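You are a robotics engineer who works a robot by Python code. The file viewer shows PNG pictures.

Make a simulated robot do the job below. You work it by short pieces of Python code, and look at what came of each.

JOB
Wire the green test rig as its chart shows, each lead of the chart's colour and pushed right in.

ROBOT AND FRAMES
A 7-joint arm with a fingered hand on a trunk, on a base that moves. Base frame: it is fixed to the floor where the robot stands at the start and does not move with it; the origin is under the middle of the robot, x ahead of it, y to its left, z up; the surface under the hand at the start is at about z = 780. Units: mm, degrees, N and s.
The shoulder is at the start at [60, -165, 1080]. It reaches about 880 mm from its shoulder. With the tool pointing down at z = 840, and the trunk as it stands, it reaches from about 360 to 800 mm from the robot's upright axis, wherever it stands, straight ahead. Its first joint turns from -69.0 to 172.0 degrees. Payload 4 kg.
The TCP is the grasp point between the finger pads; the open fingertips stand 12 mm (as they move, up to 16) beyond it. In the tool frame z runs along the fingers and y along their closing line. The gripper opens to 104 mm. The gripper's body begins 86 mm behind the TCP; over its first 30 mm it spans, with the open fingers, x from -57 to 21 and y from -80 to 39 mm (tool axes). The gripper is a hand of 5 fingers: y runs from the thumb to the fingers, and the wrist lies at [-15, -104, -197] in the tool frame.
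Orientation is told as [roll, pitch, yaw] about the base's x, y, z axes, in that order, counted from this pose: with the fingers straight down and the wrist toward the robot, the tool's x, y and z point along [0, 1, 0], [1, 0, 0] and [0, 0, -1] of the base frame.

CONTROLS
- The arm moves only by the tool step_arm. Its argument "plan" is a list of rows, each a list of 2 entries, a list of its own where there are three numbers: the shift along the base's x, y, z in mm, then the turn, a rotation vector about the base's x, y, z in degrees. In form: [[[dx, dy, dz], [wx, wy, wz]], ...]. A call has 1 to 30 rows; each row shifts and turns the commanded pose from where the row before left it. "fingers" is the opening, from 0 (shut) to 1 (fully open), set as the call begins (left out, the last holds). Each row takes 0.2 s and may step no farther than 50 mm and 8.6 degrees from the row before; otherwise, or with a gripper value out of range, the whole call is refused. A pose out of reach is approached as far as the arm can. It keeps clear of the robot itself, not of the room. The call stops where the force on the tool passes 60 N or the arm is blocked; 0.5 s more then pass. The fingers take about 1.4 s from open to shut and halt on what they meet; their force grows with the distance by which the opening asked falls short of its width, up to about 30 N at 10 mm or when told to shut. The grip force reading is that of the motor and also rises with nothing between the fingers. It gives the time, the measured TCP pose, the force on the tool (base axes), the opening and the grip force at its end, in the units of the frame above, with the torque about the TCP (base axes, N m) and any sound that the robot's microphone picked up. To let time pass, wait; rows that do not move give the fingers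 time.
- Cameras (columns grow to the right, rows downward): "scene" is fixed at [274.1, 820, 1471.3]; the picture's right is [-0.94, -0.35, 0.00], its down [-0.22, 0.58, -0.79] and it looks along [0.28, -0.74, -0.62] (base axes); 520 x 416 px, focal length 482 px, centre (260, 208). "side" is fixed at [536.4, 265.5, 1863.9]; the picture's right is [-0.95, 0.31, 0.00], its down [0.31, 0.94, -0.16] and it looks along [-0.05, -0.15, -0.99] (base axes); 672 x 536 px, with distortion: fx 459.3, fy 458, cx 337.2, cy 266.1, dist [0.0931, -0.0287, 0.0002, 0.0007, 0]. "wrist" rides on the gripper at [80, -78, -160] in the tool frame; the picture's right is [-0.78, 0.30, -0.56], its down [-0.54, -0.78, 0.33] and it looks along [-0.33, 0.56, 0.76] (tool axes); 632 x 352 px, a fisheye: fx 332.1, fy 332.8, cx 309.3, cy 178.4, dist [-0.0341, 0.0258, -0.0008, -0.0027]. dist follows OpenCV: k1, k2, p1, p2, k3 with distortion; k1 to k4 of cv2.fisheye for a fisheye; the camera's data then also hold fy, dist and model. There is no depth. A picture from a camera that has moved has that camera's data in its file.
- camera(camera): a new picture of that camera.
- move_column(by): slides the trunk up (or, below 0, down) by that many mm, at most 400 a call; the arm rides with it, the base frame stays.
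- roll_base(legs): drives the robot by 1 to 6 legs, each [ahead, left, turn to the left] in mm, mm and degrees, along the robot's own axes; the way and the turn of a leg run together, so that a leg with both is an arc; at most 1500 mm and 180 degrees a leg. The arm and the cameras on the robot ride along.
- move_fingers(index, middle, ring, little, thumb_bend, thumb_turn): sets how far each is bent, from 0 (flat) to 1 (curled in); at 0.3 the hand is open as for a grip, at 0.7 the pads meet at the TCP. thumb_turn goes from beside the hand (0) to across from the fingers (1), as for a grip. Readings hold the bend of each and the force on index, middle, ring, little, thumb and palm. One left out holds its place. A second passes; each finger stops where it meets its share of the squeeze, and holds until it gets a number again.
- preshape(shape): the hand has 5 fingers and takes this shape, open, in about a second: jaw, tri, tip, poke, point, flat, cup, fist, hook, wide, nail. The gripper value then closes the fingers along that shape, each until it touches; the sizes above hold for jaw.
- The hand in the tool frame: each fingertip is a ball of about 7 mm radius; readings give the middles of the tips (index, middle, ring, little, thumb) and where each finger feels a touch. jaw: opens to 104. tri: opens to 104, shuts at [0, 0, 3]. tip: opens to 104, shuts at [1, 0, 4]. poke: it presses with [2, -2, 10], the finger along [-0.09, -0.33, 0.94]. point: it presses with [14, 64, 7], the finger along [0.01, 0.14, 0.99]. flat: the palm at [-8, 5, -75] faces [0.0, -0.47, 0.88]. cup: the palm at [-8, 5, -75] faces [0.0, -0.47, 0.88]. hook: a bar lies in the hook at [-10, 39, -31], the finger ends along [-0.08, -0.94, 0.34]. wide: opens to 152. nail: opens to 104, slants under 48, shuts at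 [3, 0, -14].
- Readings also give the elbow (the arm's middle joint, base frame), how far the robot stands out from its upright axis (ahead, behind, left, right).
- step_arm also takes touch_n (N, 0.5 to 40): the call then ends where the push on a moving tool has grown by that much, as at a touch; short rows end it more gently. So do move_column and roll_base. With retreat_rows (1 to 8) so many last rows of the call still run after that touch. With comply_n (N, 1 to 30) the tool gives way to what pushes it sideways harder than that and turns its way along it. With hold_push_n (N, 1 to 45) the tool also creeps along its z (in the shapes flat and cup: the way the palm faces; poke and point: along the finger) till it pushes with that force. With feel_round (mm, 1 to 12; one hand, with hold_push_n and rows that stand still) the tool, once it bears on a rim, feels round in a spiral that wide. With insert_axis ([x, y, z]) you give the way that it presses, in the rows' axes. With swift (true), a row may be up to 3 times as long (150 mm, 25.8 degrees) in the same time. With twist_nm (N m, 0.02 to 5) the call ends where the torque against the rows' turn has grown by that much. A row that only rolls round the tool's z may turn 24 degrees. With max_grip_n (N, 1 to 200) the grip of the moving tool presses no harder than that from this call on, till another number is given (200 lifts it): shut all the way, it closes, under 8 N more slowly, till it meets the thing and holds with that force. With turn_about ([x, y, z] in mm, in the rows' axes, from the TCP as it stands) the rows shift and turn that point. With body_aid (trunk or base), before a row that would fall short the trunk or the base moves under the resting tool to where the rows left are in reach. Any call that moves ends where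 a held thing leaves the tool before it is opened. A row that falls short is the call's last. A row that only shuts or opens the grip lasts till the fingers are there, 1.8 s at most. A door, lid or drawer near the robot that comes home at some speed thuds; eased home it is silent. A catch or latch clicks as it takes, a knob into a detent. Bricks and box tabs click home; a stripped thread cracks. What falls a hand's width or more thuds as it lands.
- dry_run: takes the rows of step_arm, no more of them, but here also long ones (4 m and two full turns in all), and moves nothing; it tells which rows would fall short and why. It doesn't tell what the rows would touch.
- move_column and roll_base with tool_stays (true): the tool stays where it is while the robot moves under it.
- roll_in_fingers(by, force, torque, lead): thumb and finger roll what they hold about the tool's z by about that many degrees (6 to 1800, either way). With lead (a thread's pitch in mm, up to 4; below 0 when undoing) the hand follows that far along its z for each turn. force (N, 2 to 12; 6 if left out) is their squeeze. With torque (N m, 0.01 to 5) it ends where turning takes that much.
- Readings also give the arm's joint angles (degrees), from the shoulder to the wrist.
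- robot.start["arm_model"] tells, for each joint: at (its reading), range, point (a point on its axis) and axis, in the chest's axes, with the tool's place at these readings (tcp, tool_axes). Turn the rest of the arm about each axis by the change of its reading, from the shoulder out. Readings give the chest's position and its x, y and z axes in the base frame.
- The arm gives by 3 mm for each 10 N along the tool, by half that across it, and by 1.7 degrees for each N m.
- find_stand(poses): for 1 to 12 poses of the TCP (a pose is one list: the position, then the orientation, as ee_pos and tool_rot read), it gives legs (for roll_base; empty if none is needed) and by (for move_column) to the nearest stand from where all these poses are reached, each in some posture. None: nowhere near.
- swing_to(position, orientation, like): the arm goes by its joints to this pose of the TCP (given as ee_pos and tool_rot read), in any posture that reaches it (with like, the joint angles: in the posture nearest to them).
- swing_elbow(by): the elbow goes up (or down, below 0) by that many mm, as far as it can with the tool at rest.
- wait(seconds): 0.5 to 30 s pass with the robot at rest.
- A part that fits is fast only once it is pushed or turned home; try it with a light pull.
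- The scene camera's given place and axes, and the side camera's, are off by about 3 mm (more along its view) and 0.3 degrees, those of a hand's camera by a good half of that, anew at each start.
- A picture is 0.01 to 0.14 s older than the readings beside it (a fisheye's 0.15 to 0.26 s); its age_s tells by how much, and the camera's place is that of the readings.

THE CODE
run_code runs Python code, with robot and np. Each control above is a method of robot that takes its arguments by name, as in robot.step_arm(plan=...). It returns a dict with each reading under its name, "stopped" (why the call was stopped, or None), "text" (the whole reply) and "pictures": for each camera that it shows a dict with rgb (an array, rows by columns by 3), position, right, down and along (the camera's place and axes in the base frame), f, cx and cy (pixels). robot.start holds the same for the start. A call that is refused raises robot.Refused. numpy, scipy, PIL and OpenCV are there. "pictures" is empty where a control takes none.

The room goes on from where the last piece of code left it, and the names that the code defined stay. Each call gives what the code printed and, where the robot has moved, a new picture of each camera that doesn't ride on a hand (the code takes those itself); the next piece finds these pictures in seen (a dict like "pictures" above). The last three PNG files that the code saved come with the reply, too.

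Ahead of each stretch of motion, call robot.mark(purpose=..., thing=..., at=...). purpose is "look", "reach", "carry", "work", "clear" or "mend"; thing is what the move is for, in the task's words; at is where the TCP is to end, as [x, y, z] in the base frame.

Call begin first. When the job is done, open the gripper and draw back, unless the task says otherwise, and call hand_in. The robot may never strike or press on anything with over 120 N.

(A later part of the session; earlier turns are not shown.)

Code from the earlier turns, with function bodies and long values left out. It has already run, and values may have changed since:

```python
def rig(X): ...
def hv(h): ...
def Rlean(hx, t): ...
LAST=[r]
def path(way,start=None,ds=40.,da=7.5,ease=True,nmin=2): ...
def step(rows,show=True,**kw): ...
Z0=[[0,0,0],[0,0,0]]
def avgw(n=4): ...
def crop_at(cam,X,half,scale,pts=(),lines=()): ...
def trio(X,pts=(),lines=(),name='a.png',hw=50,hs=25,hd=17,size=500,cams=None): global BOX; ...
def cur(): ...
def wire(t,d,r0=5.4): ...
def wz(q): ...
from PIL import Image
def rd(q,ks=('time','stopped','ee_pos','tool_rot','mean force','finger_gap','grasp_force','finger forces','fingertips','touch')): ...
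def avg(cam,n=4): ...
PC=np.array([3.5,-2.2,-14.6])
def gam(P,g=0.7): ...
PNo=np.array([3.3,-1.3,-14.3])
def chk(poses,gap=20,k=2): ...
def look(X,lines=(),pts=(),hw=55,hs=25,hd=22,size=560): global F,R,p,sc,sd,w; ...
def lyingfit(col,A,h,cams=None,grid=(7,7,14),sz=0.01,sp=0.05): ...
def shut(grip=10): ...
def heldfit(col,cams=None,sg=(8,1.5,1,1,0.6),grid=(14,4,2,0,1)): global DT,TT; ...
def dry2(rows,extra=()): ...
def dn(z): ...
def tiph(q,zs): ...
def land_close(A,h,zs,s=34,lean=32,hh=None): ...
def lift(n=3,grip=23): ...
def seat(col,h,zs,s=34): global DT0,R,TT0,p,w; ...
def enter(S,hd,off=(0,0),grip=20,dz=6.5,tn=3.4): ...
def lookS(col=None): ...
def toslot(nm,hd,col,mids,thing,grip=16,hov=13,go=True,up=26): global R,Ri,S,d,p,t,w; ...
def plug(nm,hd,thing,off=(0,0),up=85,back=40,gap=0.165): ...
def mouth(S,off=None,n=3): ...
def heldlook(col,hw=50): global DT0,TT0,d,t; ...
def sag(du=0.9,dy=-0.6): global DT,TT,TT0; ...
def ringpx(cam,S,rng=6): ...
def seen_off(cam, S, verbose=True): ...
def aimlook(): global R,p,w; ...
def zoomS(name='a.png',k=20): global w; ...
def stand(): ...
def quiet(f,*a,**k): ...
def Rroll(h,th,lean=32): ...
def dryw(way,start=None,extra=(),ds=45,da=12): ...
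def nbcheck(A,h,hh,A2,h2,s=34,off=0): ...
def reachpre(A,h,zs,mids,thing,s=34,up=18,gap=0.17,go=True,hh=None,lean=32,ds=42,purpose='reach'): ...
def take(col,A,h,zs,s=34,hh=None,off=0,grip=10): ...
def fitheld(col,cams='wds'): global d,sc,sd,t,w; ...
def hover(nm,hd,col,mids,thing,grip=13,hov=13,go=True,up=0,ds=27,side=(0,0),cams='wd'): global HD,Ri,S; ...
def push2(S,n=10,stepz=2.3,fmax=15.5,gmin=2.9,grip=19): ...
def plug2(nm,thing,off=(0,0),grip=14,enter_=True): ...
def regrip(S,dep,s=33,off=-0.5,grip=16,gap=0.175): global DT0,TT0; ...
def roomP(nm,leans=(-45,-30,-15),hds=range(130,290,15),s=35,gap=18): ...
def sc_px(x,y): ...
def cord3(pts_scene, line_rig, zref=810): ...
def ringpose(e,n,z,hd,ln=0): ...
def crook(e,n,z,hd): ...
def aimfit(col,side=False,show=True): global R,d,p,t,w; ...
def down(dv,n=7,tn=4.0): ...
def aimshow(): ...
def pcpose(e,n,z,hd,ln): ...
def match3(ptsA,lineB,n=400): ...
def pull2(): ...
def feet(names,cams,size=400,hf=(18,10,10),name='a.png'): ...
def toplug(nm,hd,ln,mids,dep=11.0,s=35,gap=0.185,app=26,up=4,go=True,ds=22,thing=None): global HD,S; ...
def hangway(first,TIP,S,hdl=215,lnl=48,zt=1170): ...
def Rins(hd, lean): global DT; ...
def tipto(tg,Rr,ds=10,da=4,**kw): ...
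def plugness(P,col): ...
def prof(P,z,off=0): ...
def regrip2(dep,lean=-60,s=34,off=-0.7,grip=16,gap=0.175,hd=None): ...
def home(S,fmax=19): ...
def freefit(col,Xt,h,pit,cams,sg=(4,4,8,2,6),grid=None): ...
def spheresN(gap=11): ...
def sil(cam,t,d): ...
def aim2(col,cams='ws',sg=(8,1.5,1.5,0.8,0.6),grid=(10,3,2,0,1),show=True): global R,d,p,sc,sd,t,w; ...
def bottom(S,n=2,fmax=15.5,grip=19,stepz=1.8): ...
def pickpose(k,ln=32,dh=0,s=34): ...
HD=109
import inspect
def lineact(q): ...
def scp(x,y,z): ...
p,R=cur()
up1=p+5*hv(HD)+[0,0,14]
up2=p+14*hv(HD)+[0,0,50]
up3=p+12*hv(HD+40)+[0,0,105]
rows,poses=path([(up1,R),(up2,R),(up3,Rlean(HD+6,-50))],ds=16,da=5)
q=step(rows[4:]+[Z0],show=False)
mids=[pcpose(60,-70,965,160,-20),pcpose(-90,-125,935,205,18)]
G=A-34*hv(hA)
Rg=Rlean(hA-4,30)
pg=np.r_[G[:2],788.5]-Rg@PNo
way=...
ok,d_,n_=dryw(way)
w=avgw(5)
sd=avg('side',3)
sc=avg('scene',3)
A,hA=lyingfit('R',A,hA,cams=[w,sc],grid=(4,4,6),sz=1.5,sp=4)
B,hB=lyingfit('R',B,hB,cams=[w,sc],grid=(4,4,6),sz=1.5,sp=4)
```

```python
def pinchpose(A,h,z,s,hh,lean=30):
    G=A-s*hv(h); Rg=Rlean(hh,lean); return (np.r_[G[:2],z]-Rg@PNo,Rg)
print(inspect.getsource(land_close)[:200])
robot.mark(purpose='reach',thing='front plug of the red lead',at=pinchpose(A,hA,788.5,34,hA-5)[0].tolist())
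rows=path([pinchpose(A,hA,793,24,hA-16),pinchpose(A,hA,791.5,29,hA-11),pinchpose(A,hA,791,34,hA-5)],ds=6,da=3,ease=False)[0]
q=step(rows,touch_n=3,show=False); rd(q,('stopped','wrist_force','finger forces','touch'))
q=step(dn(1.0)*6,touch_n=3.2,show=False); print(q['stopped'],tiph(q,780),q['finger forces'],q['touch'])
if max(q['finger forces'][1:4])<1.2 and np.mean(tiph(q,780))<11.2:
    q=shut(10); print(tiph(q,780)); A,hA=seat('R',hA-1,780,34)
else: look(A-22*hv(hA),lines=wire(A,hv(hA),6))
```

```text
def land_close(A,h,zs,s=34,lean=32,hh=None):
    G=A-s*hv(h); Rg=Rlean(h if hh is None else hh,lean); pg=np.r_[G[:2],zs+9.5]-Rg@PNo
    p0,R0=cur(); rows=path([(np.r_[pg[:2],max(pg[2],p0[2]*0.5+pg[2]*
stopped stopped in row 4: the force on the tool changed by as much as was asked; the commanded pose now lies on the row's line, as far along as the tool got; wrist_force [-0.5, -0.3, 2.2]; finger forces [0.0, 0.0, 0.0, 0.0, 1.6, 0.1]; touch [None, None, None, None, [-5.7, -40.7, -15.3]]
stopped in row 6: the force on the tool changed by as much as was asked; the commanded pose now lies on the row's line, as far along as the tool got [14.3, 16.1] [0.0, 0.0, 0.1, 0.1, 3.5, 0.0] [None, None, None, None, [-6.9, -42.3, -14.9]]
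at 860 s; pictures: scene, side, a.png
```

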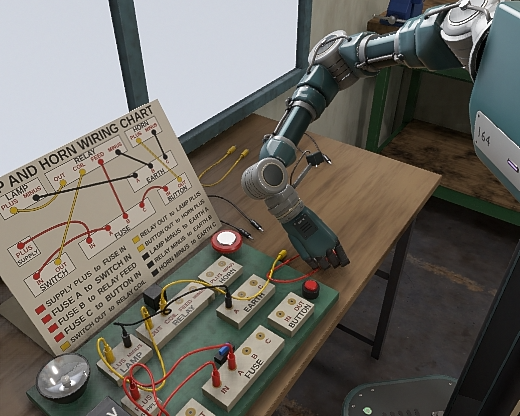

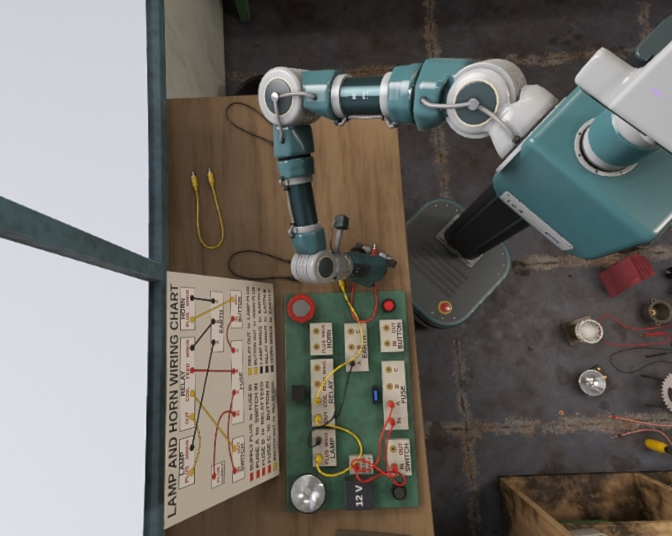

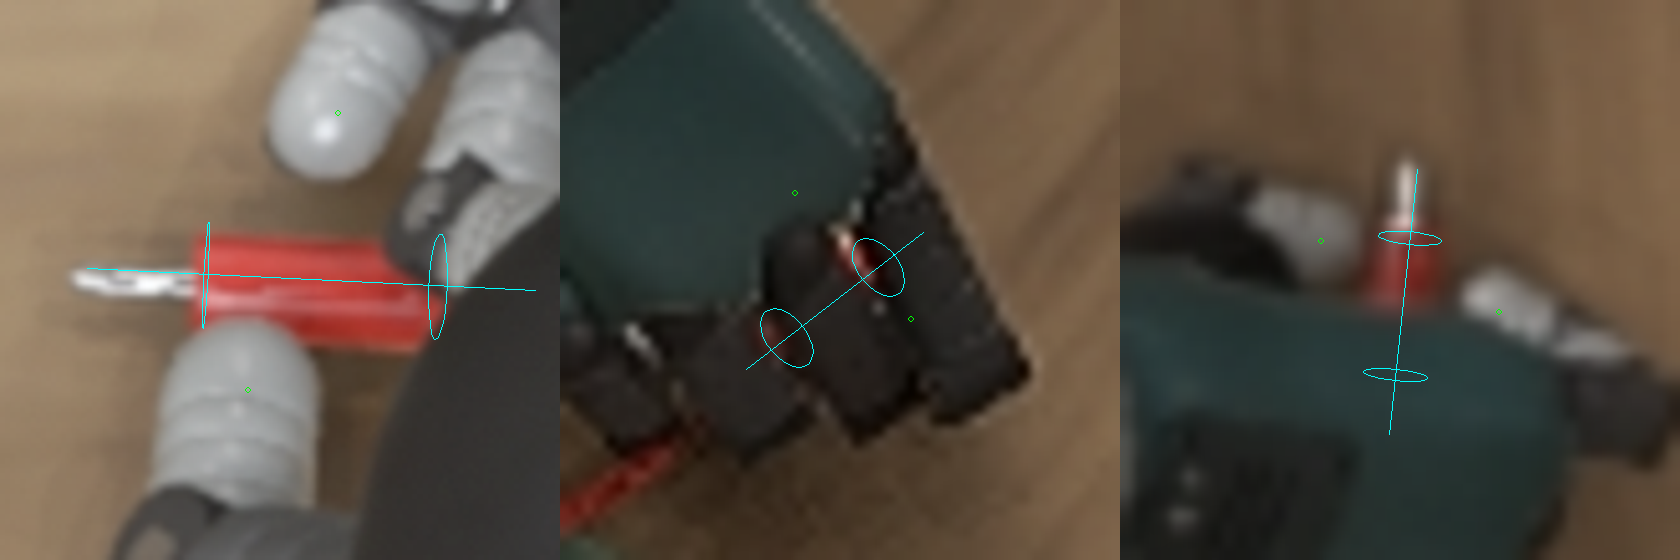

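```python
p,R=cur(); X=p+R@np.array(q['touch'][4]); print('touch on B: s %.1f side(front+) %.1f z %.1f'%((B-X)@hv(hB),(X-B)@hv(hB-90),X[2]-780))
c,r_=spheresN(19)['tIP']; X=p+R@np.array(c); print(c,r_,'IP: s %.1f side %.1f z %.1f'%((B-X)@hv(hB),(X-B)@hv(hB-90),X[2]-780))
print(spheresN(19))
w=avgw(4); im,box=crop_at(gam(w,0.8),(A+B)/2-20*hv(hA),150,3.2,[],wire(A,hv(hA),6)+wire(B,hv(hB),6)); im.save('a.png')
```

```text
touch on B: s 11.4 side(front+) -0.2 z 11.1
[3, -40.0, -21] 9.3 IP: s 7.0 side 3.9 z 21.3
{'itip': ([3, 15.0, -13.5], 7), 'iDIP': ([3.5, 32.0, -20.5], 8.5), 'iPIP': ([4, 41.8, -34], 9), 'iP1': ([6, 37.4, -60], 10), 'iMCP': ([9, 29, -85], 12), 'ttip': ([3, -18.0, -15], 8), 'tIP': ([3, -40.0, -21], 9.3), 'tP1': ([2, -42.8, -36], 10), 'tMCP': ([0, -43.0, -52], 12), 'tbase': ([0, -38, -85], 17), 'mPIP': ([-10, 34, -34], 9), 'mDIP': ([-10, 12, -37], 8), 'mtip': ([-9, -3, -50], 7.5), 'rPIP': ([-28, 32, -40], 9), 'rDIP': ([-26, 8, -43], 8), 'rtip': ([-25, -6, -57], 7.5), 'lPIP': ([-45, 24, -48], 9), 'lDIP': ([-40, 6, -48], 8), 'ltip': ([-36, -8, -63], 7.5), 'lMCP': ([-47, 20, -88], 12), 'palm1': ([-42, -20, -105], 17), 'palm2': ([5, -10, -110], 20), 'flange': ([-15, -60, -140], 42), 'cam': ([85, -87, -170], 24), 'drum': ([-15, -104, -197], 68)}
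at 860 s; pictures: a.png
```

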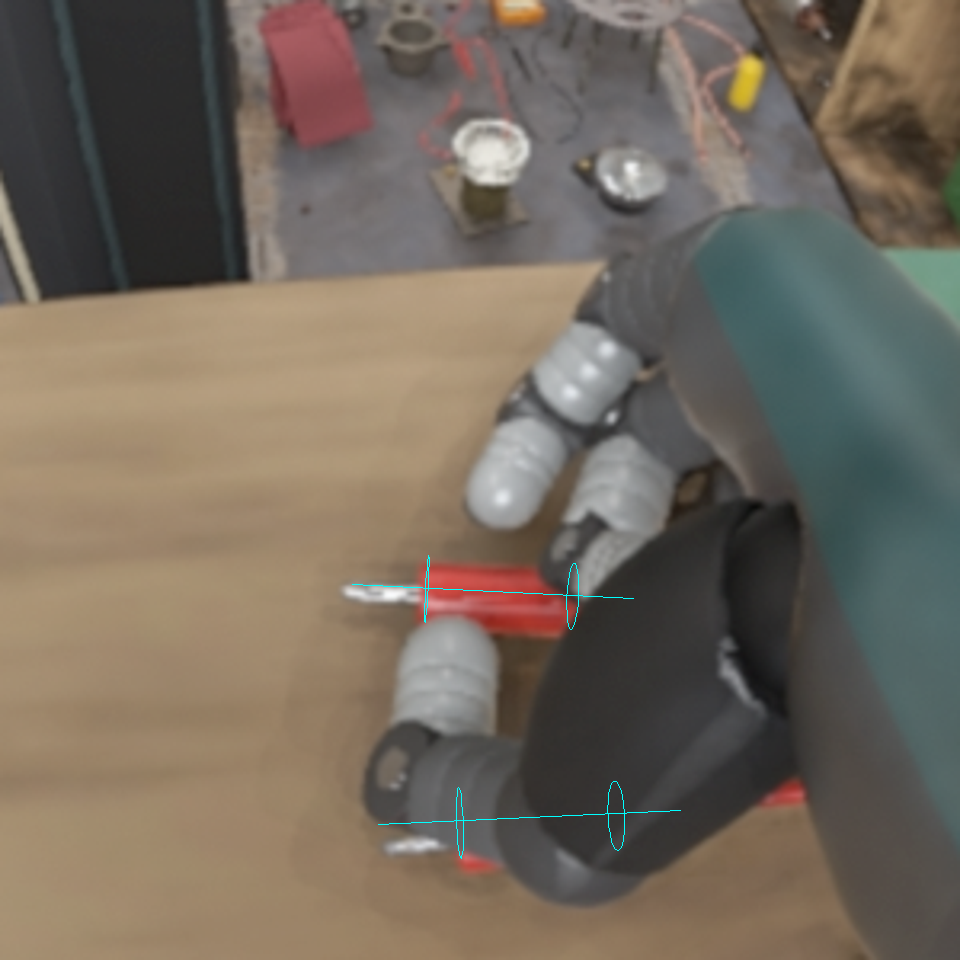

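```python
A=A+1.0*hv(hA+90)+1.0*hv(hA)
rows=path([pinchpose(A,hA,795.5,17,hA-16),pinchpose(A,hA,791,16,hA-16)],ds=4,da=3,ease=False)[0]
q=step(rows,touch_n=3.5,show=False); print(q['stopped'],tiph(q,780),q['finger forces'],q['touch'])
if np.mean(tiph(q,780))<12.5:
    rows=path([pinchpose(A,hA,790.5,24,hA-12),pinchpose(A,hA,790.5,34,hA-5)],ds=5,da=3,ease=False)[0]
    q=step(rows,touch_n=3.5,show=False); print(q['stopped'],tiph(q,780),q['finger forces'],q['touch'])
look(A-22*hv(hA),lines=wire(A,hv(hA),6),hw=90)
```

```text
None [9.9, 11.3] [0.1, 1.6, 0.1, 0.1, 0.2, 0.1] [None, [-12.0, 6.7, -24.3], None, None, None]
None [8.5, 10.0] [0.1, 1.1, 0.1, 0.1, 0.0, 0.0] [None, [-10.2, 7.4, -23.6], None, None, None]
at 862 s; pictures: scene, side, a.png
```

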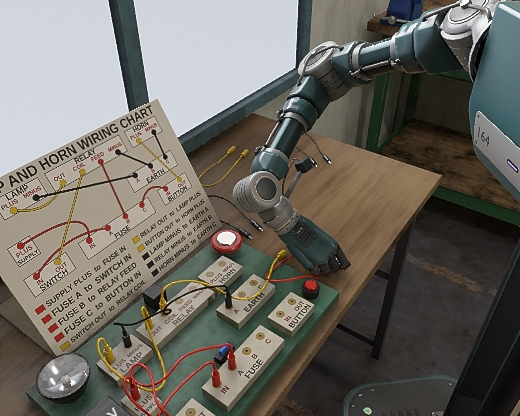

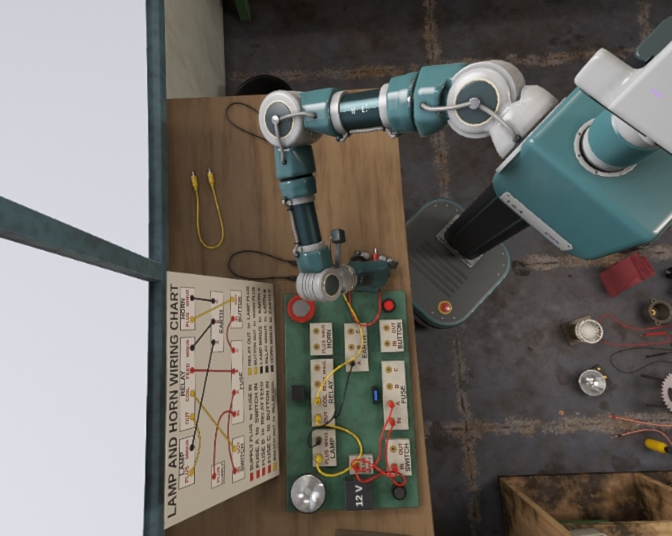

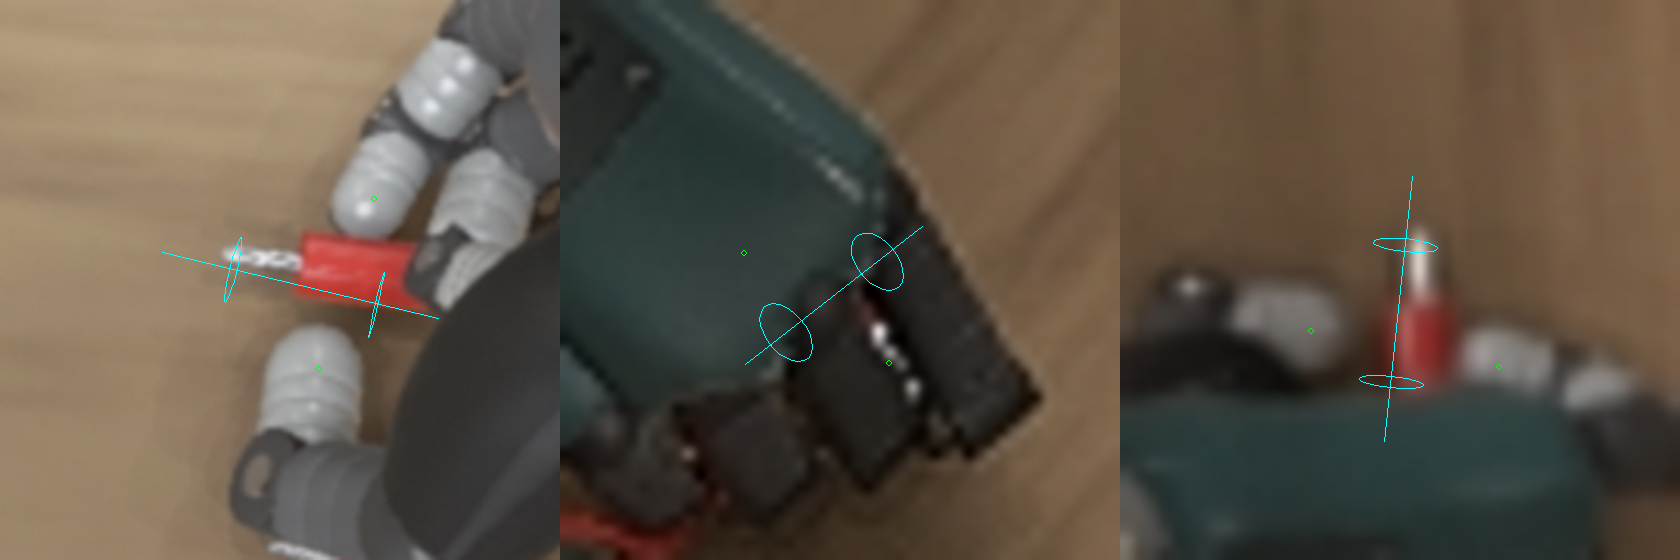

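```python
A=A-11*hv(hA)+3.5*hv(hA-90); A,hA=lyingfit('R',A,hA+5,cams=[w,sd],grid=(4,4,8),sz=0.6,sp=2); print(A,rig(A),hA)
p,R=cur(); print('s now %.1f'%((A-(p+R@PNo))@hv(hA)))
rows=path([pinchpose(A,hA,793,24,hA-10,24),pinchpose(A,hA,792,34,hA-7,24)],ds=5,da=3,ease=False)[0]
q=step(rows,touch_n=3.5,show=False); print(q['stopped'],tiph(q,780),q['finger forces'],q['touch'])
q=step(dn(1.0)*7,touch_n=3.2,show=False); print(q['stopped'],tiph(q,780),q['finger forces'],q['touch'])
w=avgw(4); A,hA=lyingfit('R',A,hA,cams=[w],grid=(5,4,8),sz=0.3,sp=1); p,R=cur(); print('s now %.1f side %.1f'%((A-(p+R@PNo))@hv(hA),(A-(p+R@PNo))@hv(hA-90)))
look(A-22*hv(hA),lines=wire(A,hv(hA),6),hw=90)
```

```text
edges [19, 13] rms 0.35 x [ 0.4  -0.04  0.74  0.2   0.18] sd [0.19 0.29 1.12 0.57 1.88] bias [-0.26 -0.23]
[383.03  87.9  786.34] [-192.45 -145.88  786.34] 251.0470511643055
s now 21.6
Traceback (most recent call last):
  File "code336", line 4, in <module>
    q=step(rows,touch_n=3.5,show=False); print(q['stopped'],tiph(q,780),q['finger forces'],q['touch'])
                                                                                           ~^^^^^^^^^
KeyError: 'touch'
at 864 s; pictures: scene, side
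```

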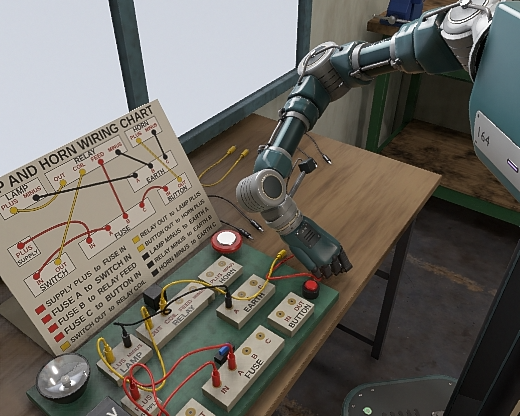

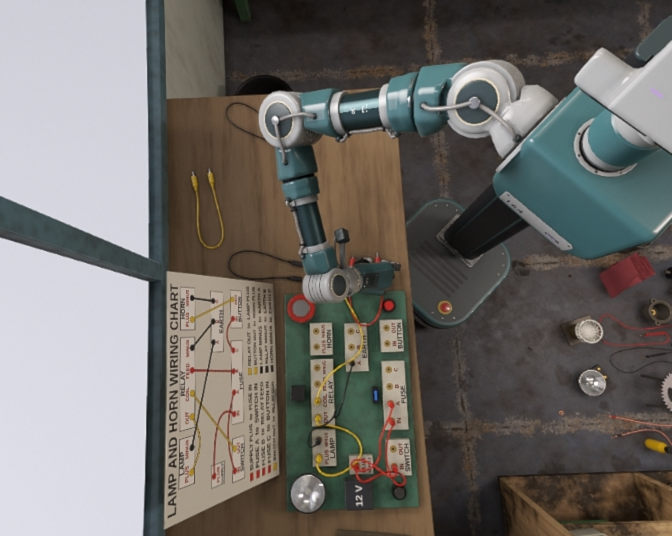

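```python
q=LAST[0]; print(q['stopped'],tiph(q,780),q['finger forces'])
q=step(dn(1.0)*7,touch_n=3.2,show=False); print(q['stopped'],tiph(q,780),q['finger forces'],q.get('touch'))
w=avgw(4); A,hA=lyingfit('R',A,hA,cams=[w],grid=(5,4,8),sz=0.3,sp=1); p,R=cur(); print('s now %.1f side %.1f'%((A-(p+R@PNo))@hv(hA),(A-(p+R@PNo))@hv(hA-90)))
look(A-22*hv(hA),lines=wire(A,hv(hA),6),hw=90)
```

```text
None [12.1, 13.8] [0.0, 0.0, 0.0, 0.0, 0.0, 0.0]
stopped in row 6: the force on the tool changed by as much as was asked; the commanded pose now lies on the row's line, as far along as the tool got [8.2, 9.7] [0.1, 0.1, 0.0, 0.0, 0.1, 0.0] None
edges [10] rms 0.70 x [-0.44  4.67 -4.7  -0.   -0.  ] sd [9.95 0.83 1.06 0.3  1.  ] bias [0.13]
s now 33.7 side 3.4
at 866 s; pictures: scene, side, a.png
```

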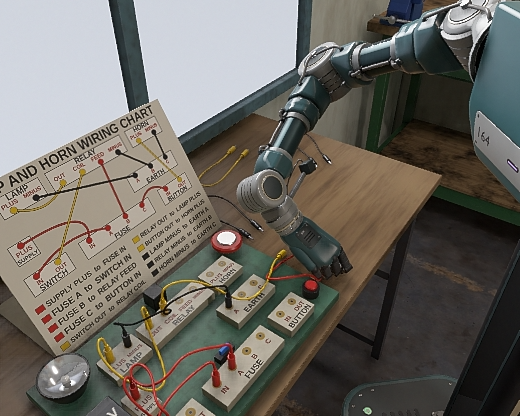

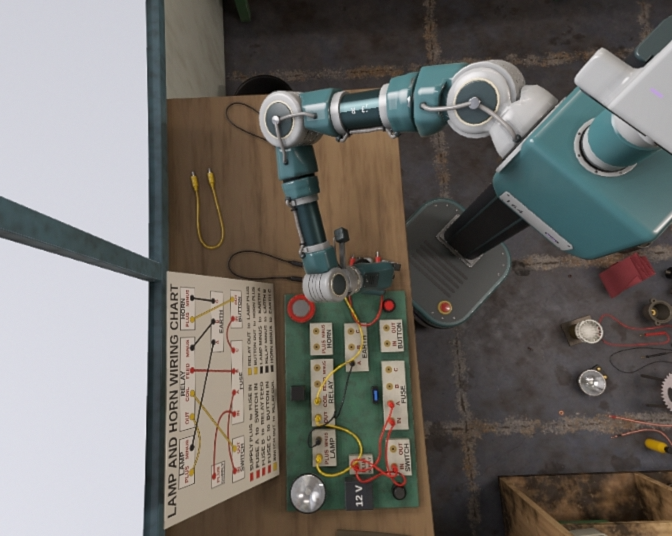

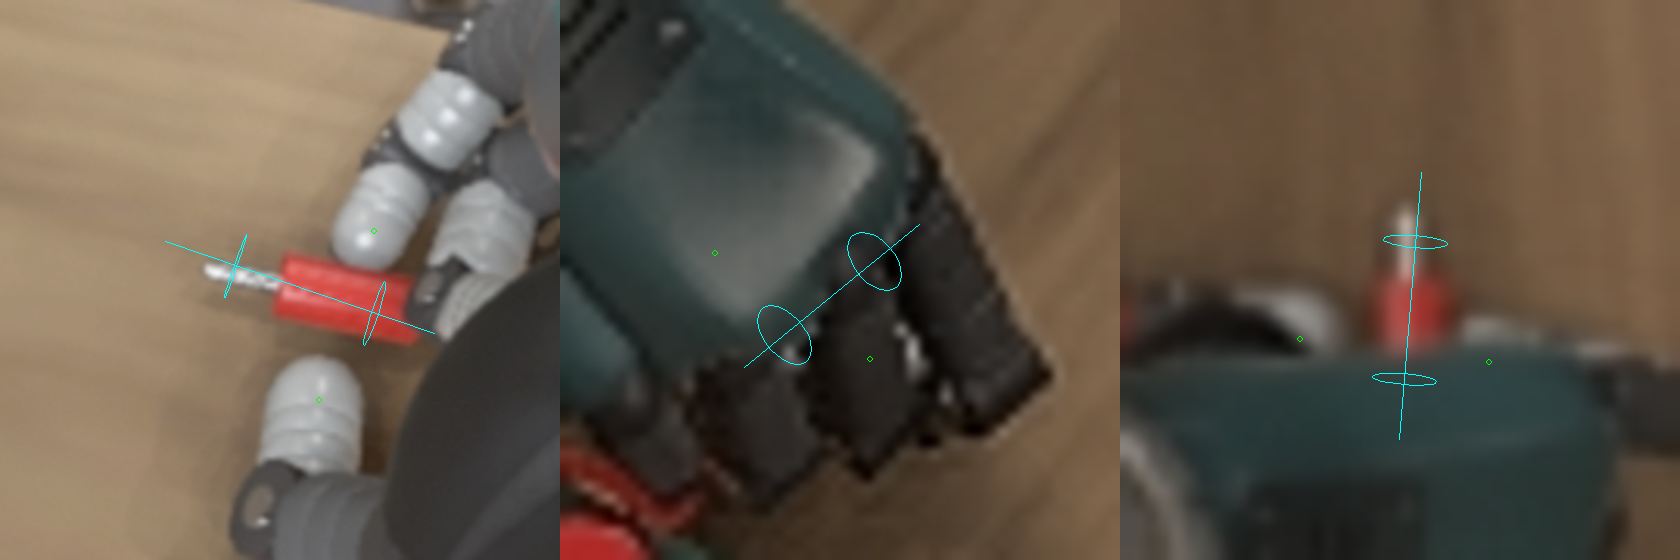

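```python
robot.mark(purpose='reach',thing='front plug of the red lead',at=cur()[0].tolist())
q=shut(12); print(tiph(q,780)); A,hA=seat('R',246,780,26)
```

```text
ee_pos [390.4, 116.9, 773.6]; mean force [-0.94, -0.71, 3.63]; finger_gap 6.6; grasp_force 12.5; finger forces [11.7, 0.1, 0.0, 0.1, 10.6, 0.0]; fingertips [[3.6, 8.7, -14.5], [-7.9, -4.0, -57.8], [-24.8, -5.9, -64.0], [-35.4, -6.6, -68.8], [3.0, -11.7, -15.7]]; touch [[2.7, 3.7, -11.2], None, None, None, [5.1, -6.8, -11.0]]
[8.3, 9.2]
edges [11] rms 0.41 x [-1.3  -0.17  1.57 -0.   -0.05] sd [0.18 0.23 0.87 0.3  0.7 ] bias [0.09]
TT [25.16 -3.84 -2.64] DT [ 0.91 -0.06  0.4 ] s 24.7
at 868 s; pictures: scene, side, a.png
```

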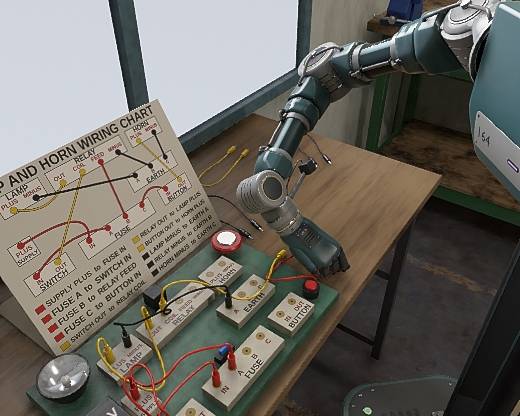

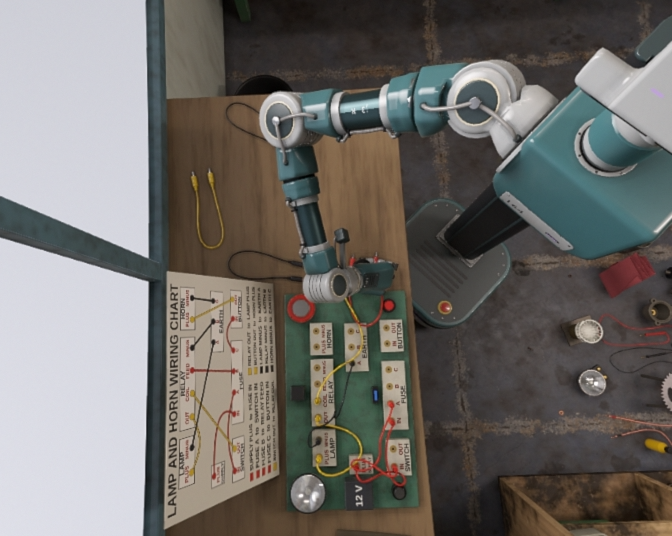

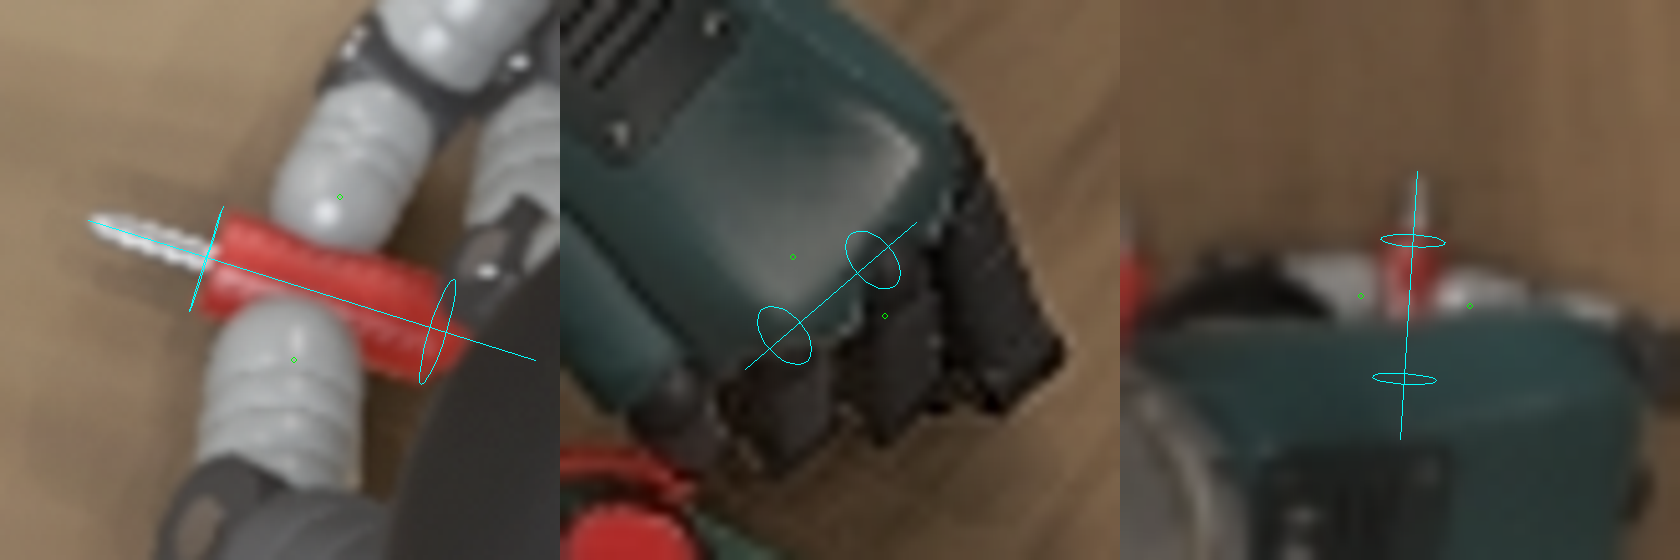

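```python
sag()
p,R=cur(); r0=rig(p+R@PC); print(r0)
way=[(p+[0,0,22],R),pcpose(-172,-120,870,242,36),pcpose(-195,-45,935,240,44),pcpose(-215,-15,965,238,46)]
rows,poses=path(way,ds=22,da=6); chk(poses[2:],7); print(len(rows),dry2(rows))
robot.mark(purpose='carry',thing='red lead for FUSE B',at=way[-1][0].tolist())
q=step(rows+[Z0],show=False); rd(q,('stopped','wrist_force','finger_gap','grasp_force'))
w=avgw(3); sc=avg('scene',4); sd=avg('side',3)
a=Image.fromarray(gam(sc,0.85)['rgb']).crop((200,130,360,320)).resize((800,950),Image.LANCZOS)
b=Image.fromarray(gam(sd,0.85)['rgb']).crop((270,200,410,366)).resize((800,950),Image.LANCZOS)
I=Image.new('RGB',(1600,950)); I.paste(a,(0,0)); I.paste(b,(800,0)); I.save('a.png'); Image.fromarray(gam(w,0.8)['rgb']).resize((1264,704),Image.LANCZOS).save('b.png')
```

```text
[-160.18 -144.45  788.08]
least clearance [((18.9, 'lPIP', 'board'), 0), ((35.5, 'lPIP', 'button'), 1), ((52.5, 'lPIP', 'button'), 2)]
11 True
stopped None; wrist_force [0.1, 0.3, -0.4]; finger_gap 4.9; grasp_force 6.3
at 871 s; pictures: scene, side, a.png, b.png
```

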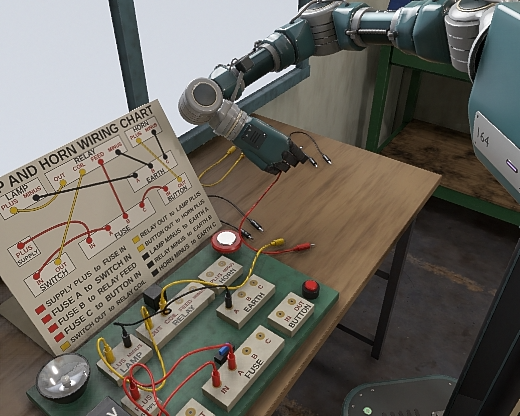

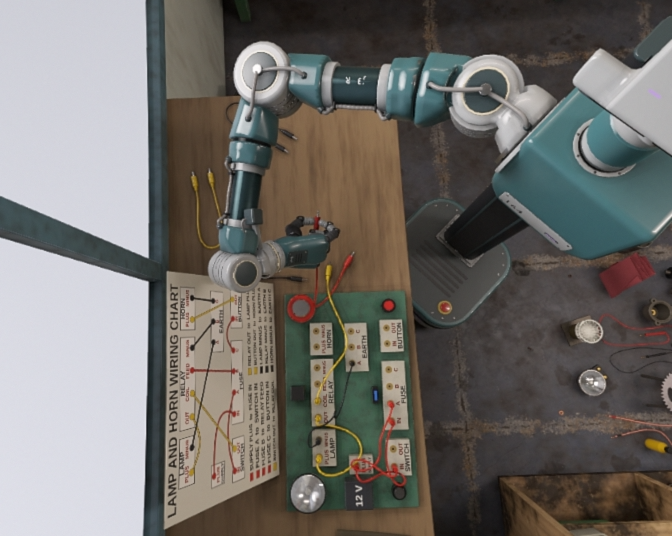

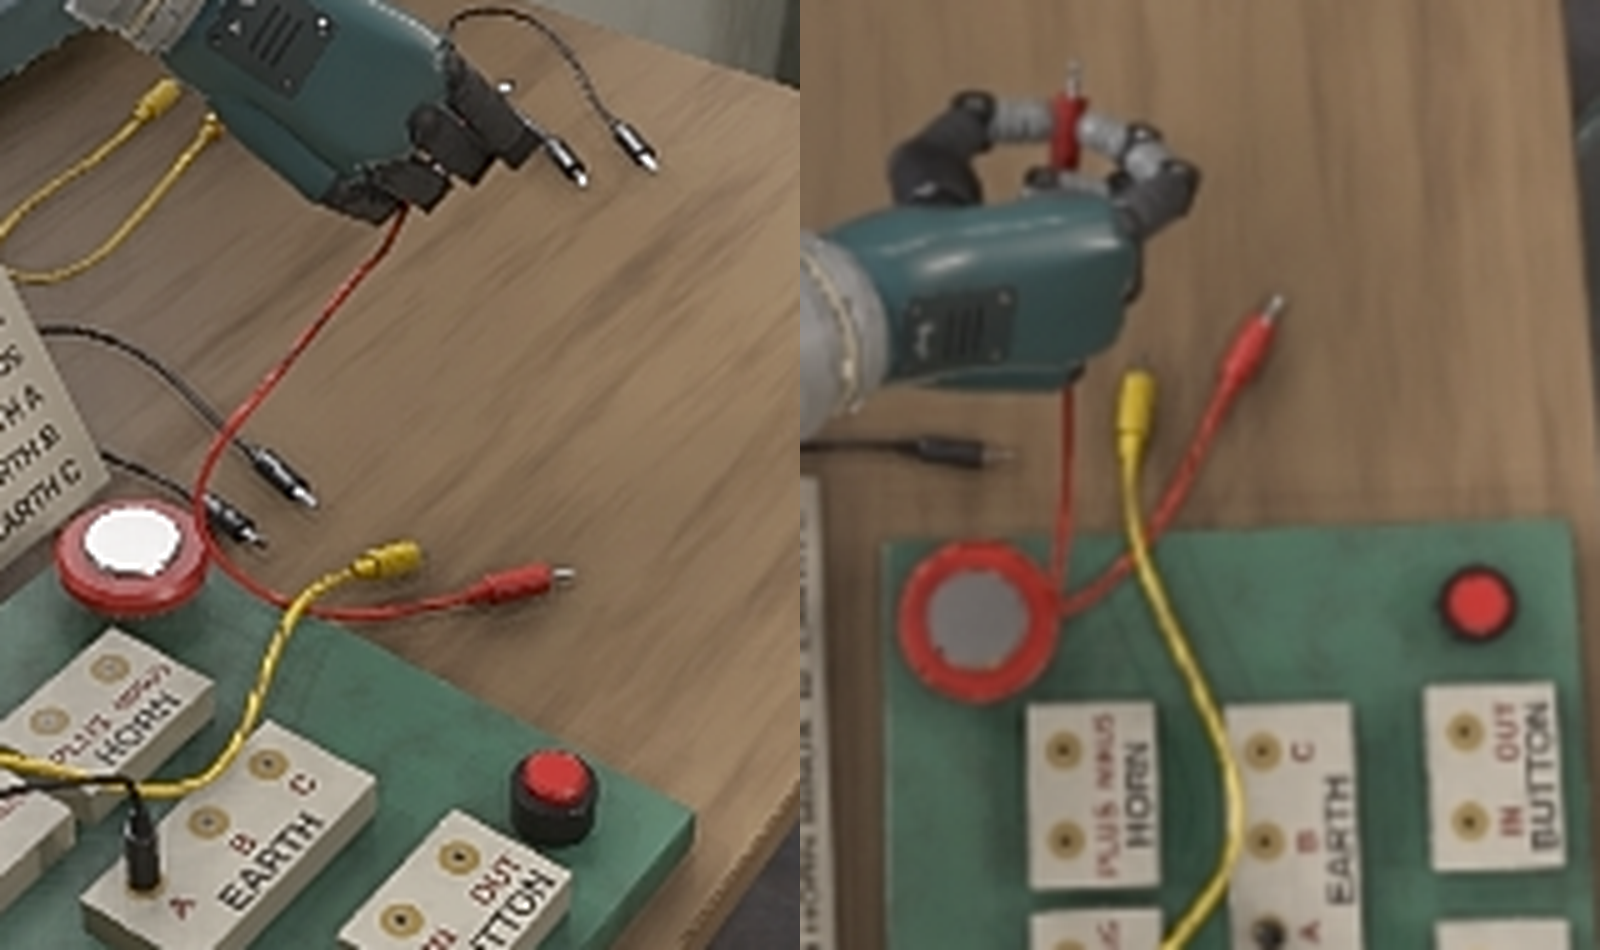

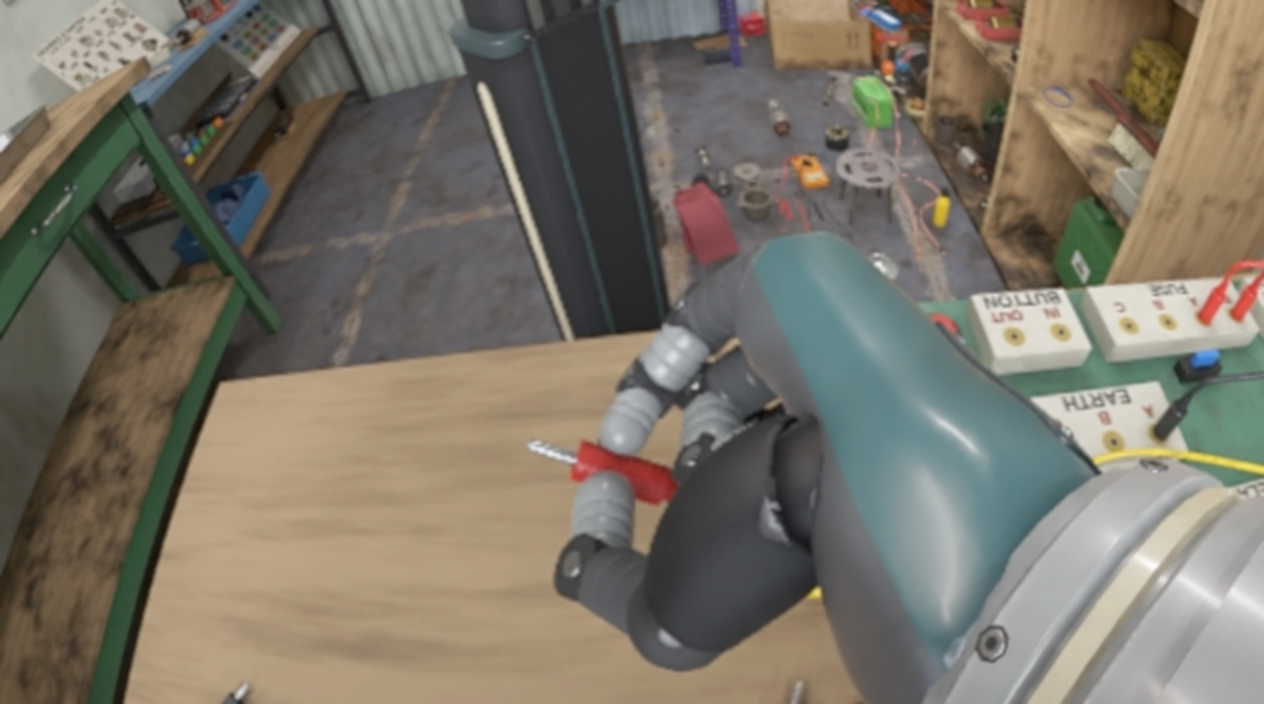

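```python
rd(LAST[0],('finger forces','touch','fingertips'))
way=[pcpose(-275,-20,1000,238,46),pcpose(-285,-35,1060,234,46)]
rows,poses=path(way,ds=18,da=6); print(len(rows),dry2(rows))
q=step(rows+[Z0],show=False,max_grip_n=12); rd(q,('stopped','wrist_force','finger_gap','grasp_force','finger forces','touch'))
w=avgw(3); sc=avg('scene',4); sd=avg('side',3)
def two(bs=(200,90,380,320),bd=(260,170,420,374),H=950,name='a.png',g=0.85):
    a=Image.fromarray(gam(sc,g)['rgb']).crop(bs); b=Image.fromarray(gam(sd,g)['rgb']).crop(bd)
    a=a.resize((int(a.width*H/a.height),H),Image.LANCZOS); b=b.resize((int(b.width*H/b.height),H),Image.LANCZOS)
    I=Image.new('RGB',(a.width+b.width,H)); I.paste(a,(0,0)); I.paste(b,(a.width,0)); I.save(name)
two()
```

```text
finger forces [5.3, 0.0, 0.0, 0.0, 4.9, 0.0]; touch [[2.4, 3.8, -10.4], None, None, None, [4.6, -6.7, -11.4]]; fingertips [[3.7, 8.5, -12.7], [-7.4, -3.1, -59.8], [-24.2, -4.2, -64.6], [-37.1, -5.8, -70.2], [3.0, -13.5, -15.0]]
9 True
stopped None; wrist_force [0.3, 0.0, -0.8]; finger_gap 4.9; grasp_force 6.1; finger forces [5.4, 0.1, 0.0, 0.0, 4.8, 0.0]; touch [[1.9, 4.4, -11.0], None, None, None, [3.7, -7.4, -12.5]]
at 873 s; pictures: scene, side, a.png
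```

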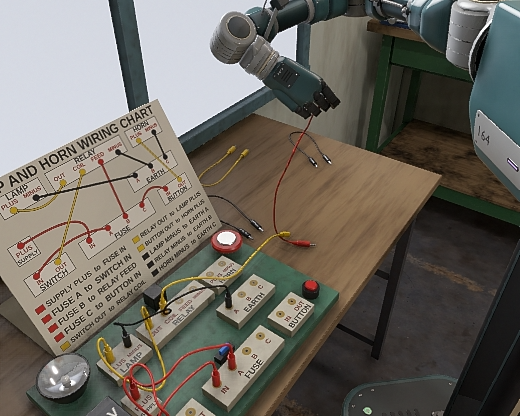

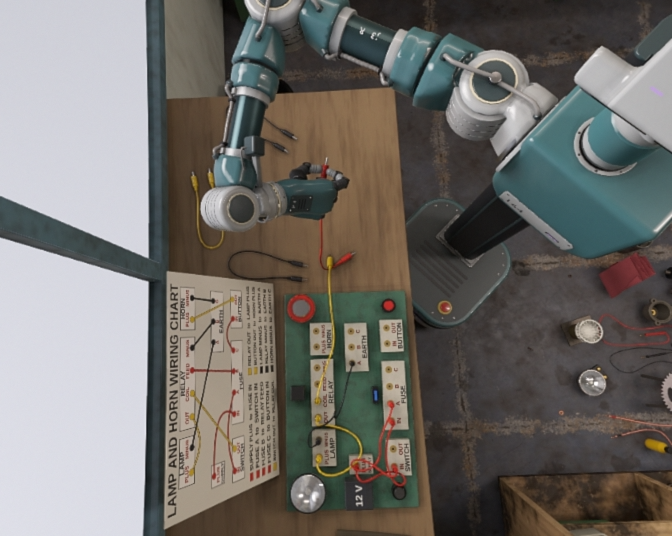

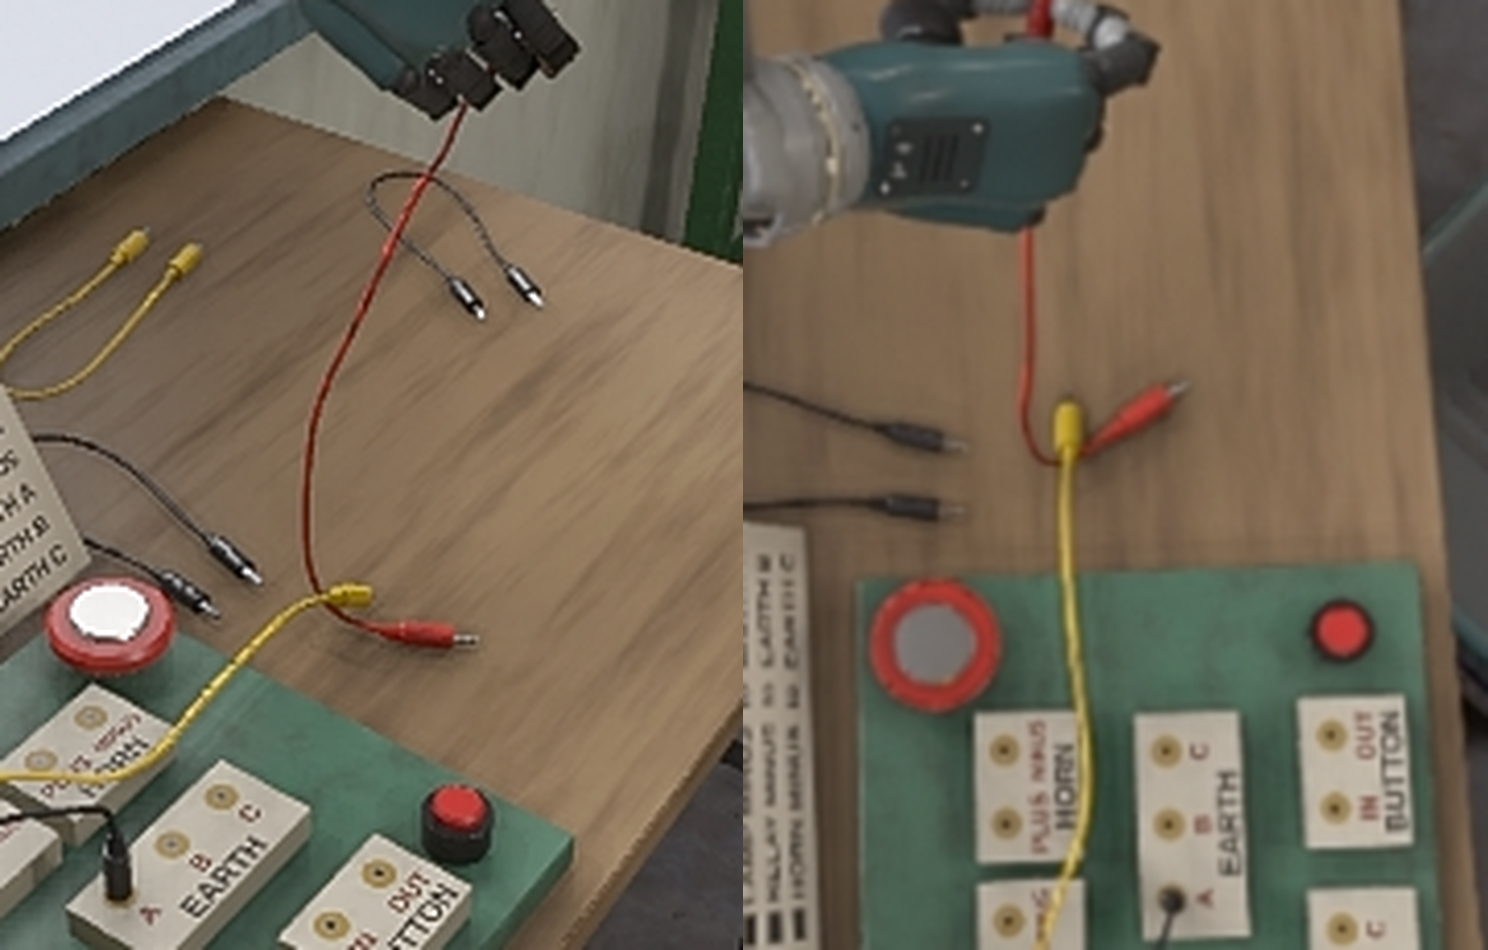

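```python
way=[pcpose(-285,-30,1110,232,46),pcpose(-255,-25,1165,228,46)]
rows,poses=path(way,ds=14,da=6); print(len(rows),dry2(rows))
q=step(rows+[Z0],show=False); rd(q,('stopped','wrist_force','finger_gap','grasp_force','finger forces','touch'))
w=avgw(3); sc=avg('scene',4); sd=avg('side',3); two()
```

```text
9 True
stopped None; wrist_force [-0.4, -0.4, 0.1]; finger_gap 5.0; grasp_force 5.8; finger forces [5.4, 0.0, 0.0, 0.0, 4.8, 0.1]; touch [[1.8, 3.8, -10.4], None, None, None, [4.4, -7.3, -12.4]]
at 877 s; pictures: scene, side, a.png
```

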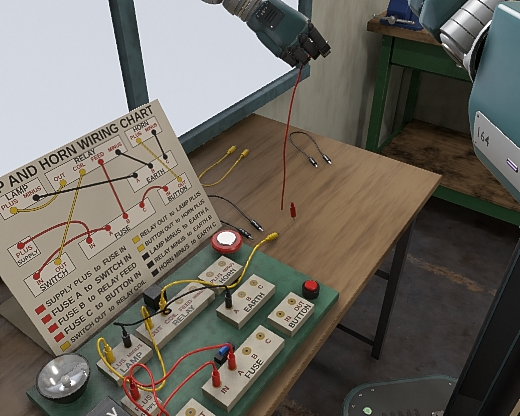

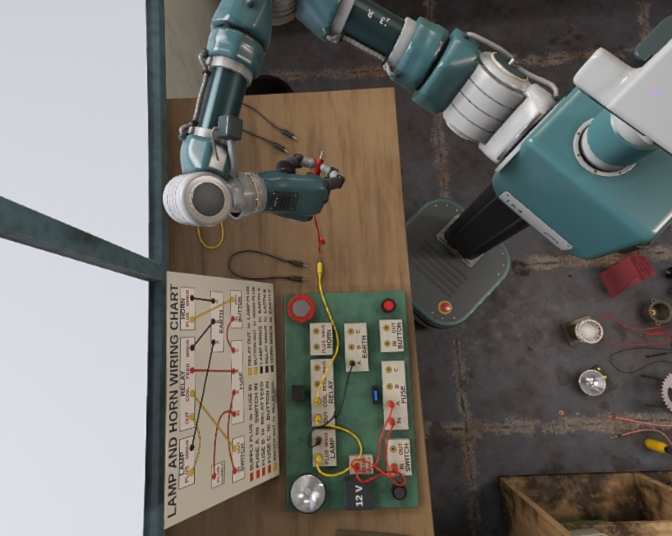

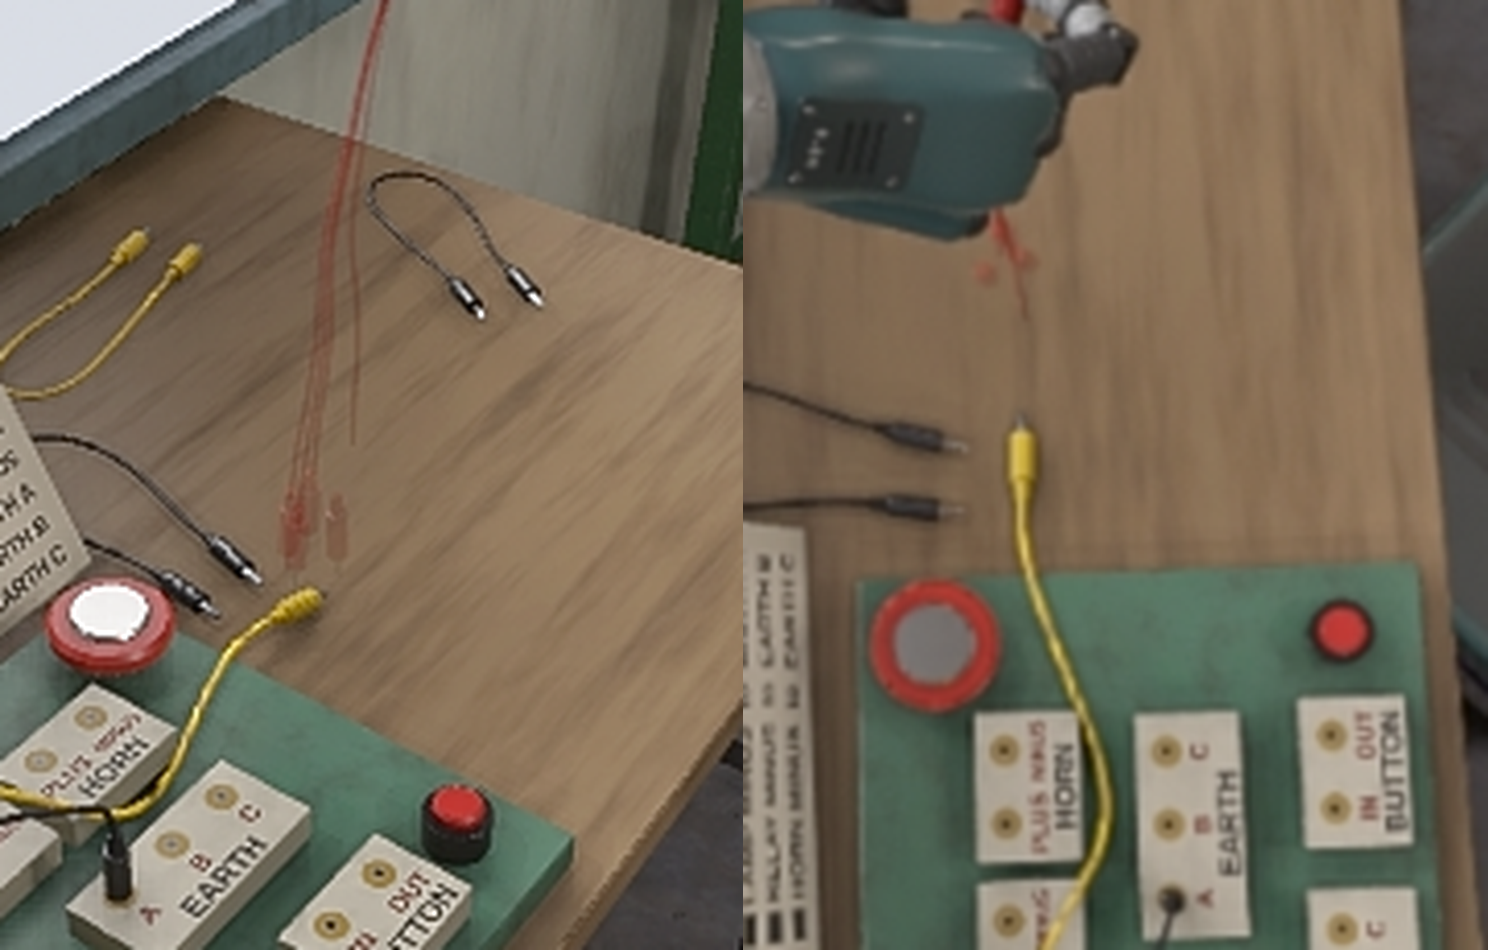

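```python
w=avgw(5); sc=avg('scene',3); sd=avg('side',3)
t,d=heldfit('R',cams=[w,sd],sg=(20,2,2,1.5,0.8),grid=(25,3,3,0,1))
p,R=cur(); print(rig(p),p)
trio(t-20*d,lines=wire(t,d,6),hw=55,hs=30,hd=30,size=500,name='b.png',cams=(gam(w,0.8),sc,sd)); two()
```

```text
edges [8, 14] rms 0.29 x [-0.86 -0.44 -0.34  0.63  0.15] sd [3.07 1.32 0.29 0.68 0.3 ] bias [-0.08  0.13]
held: TT [24.35 -4.46 -1.73] a 23.0 b -3.7
[-259.8   -31.44 1153.86] [ 473.98   -8.85 1153.86]
at 881 s; pictures: b.png, a.png
```

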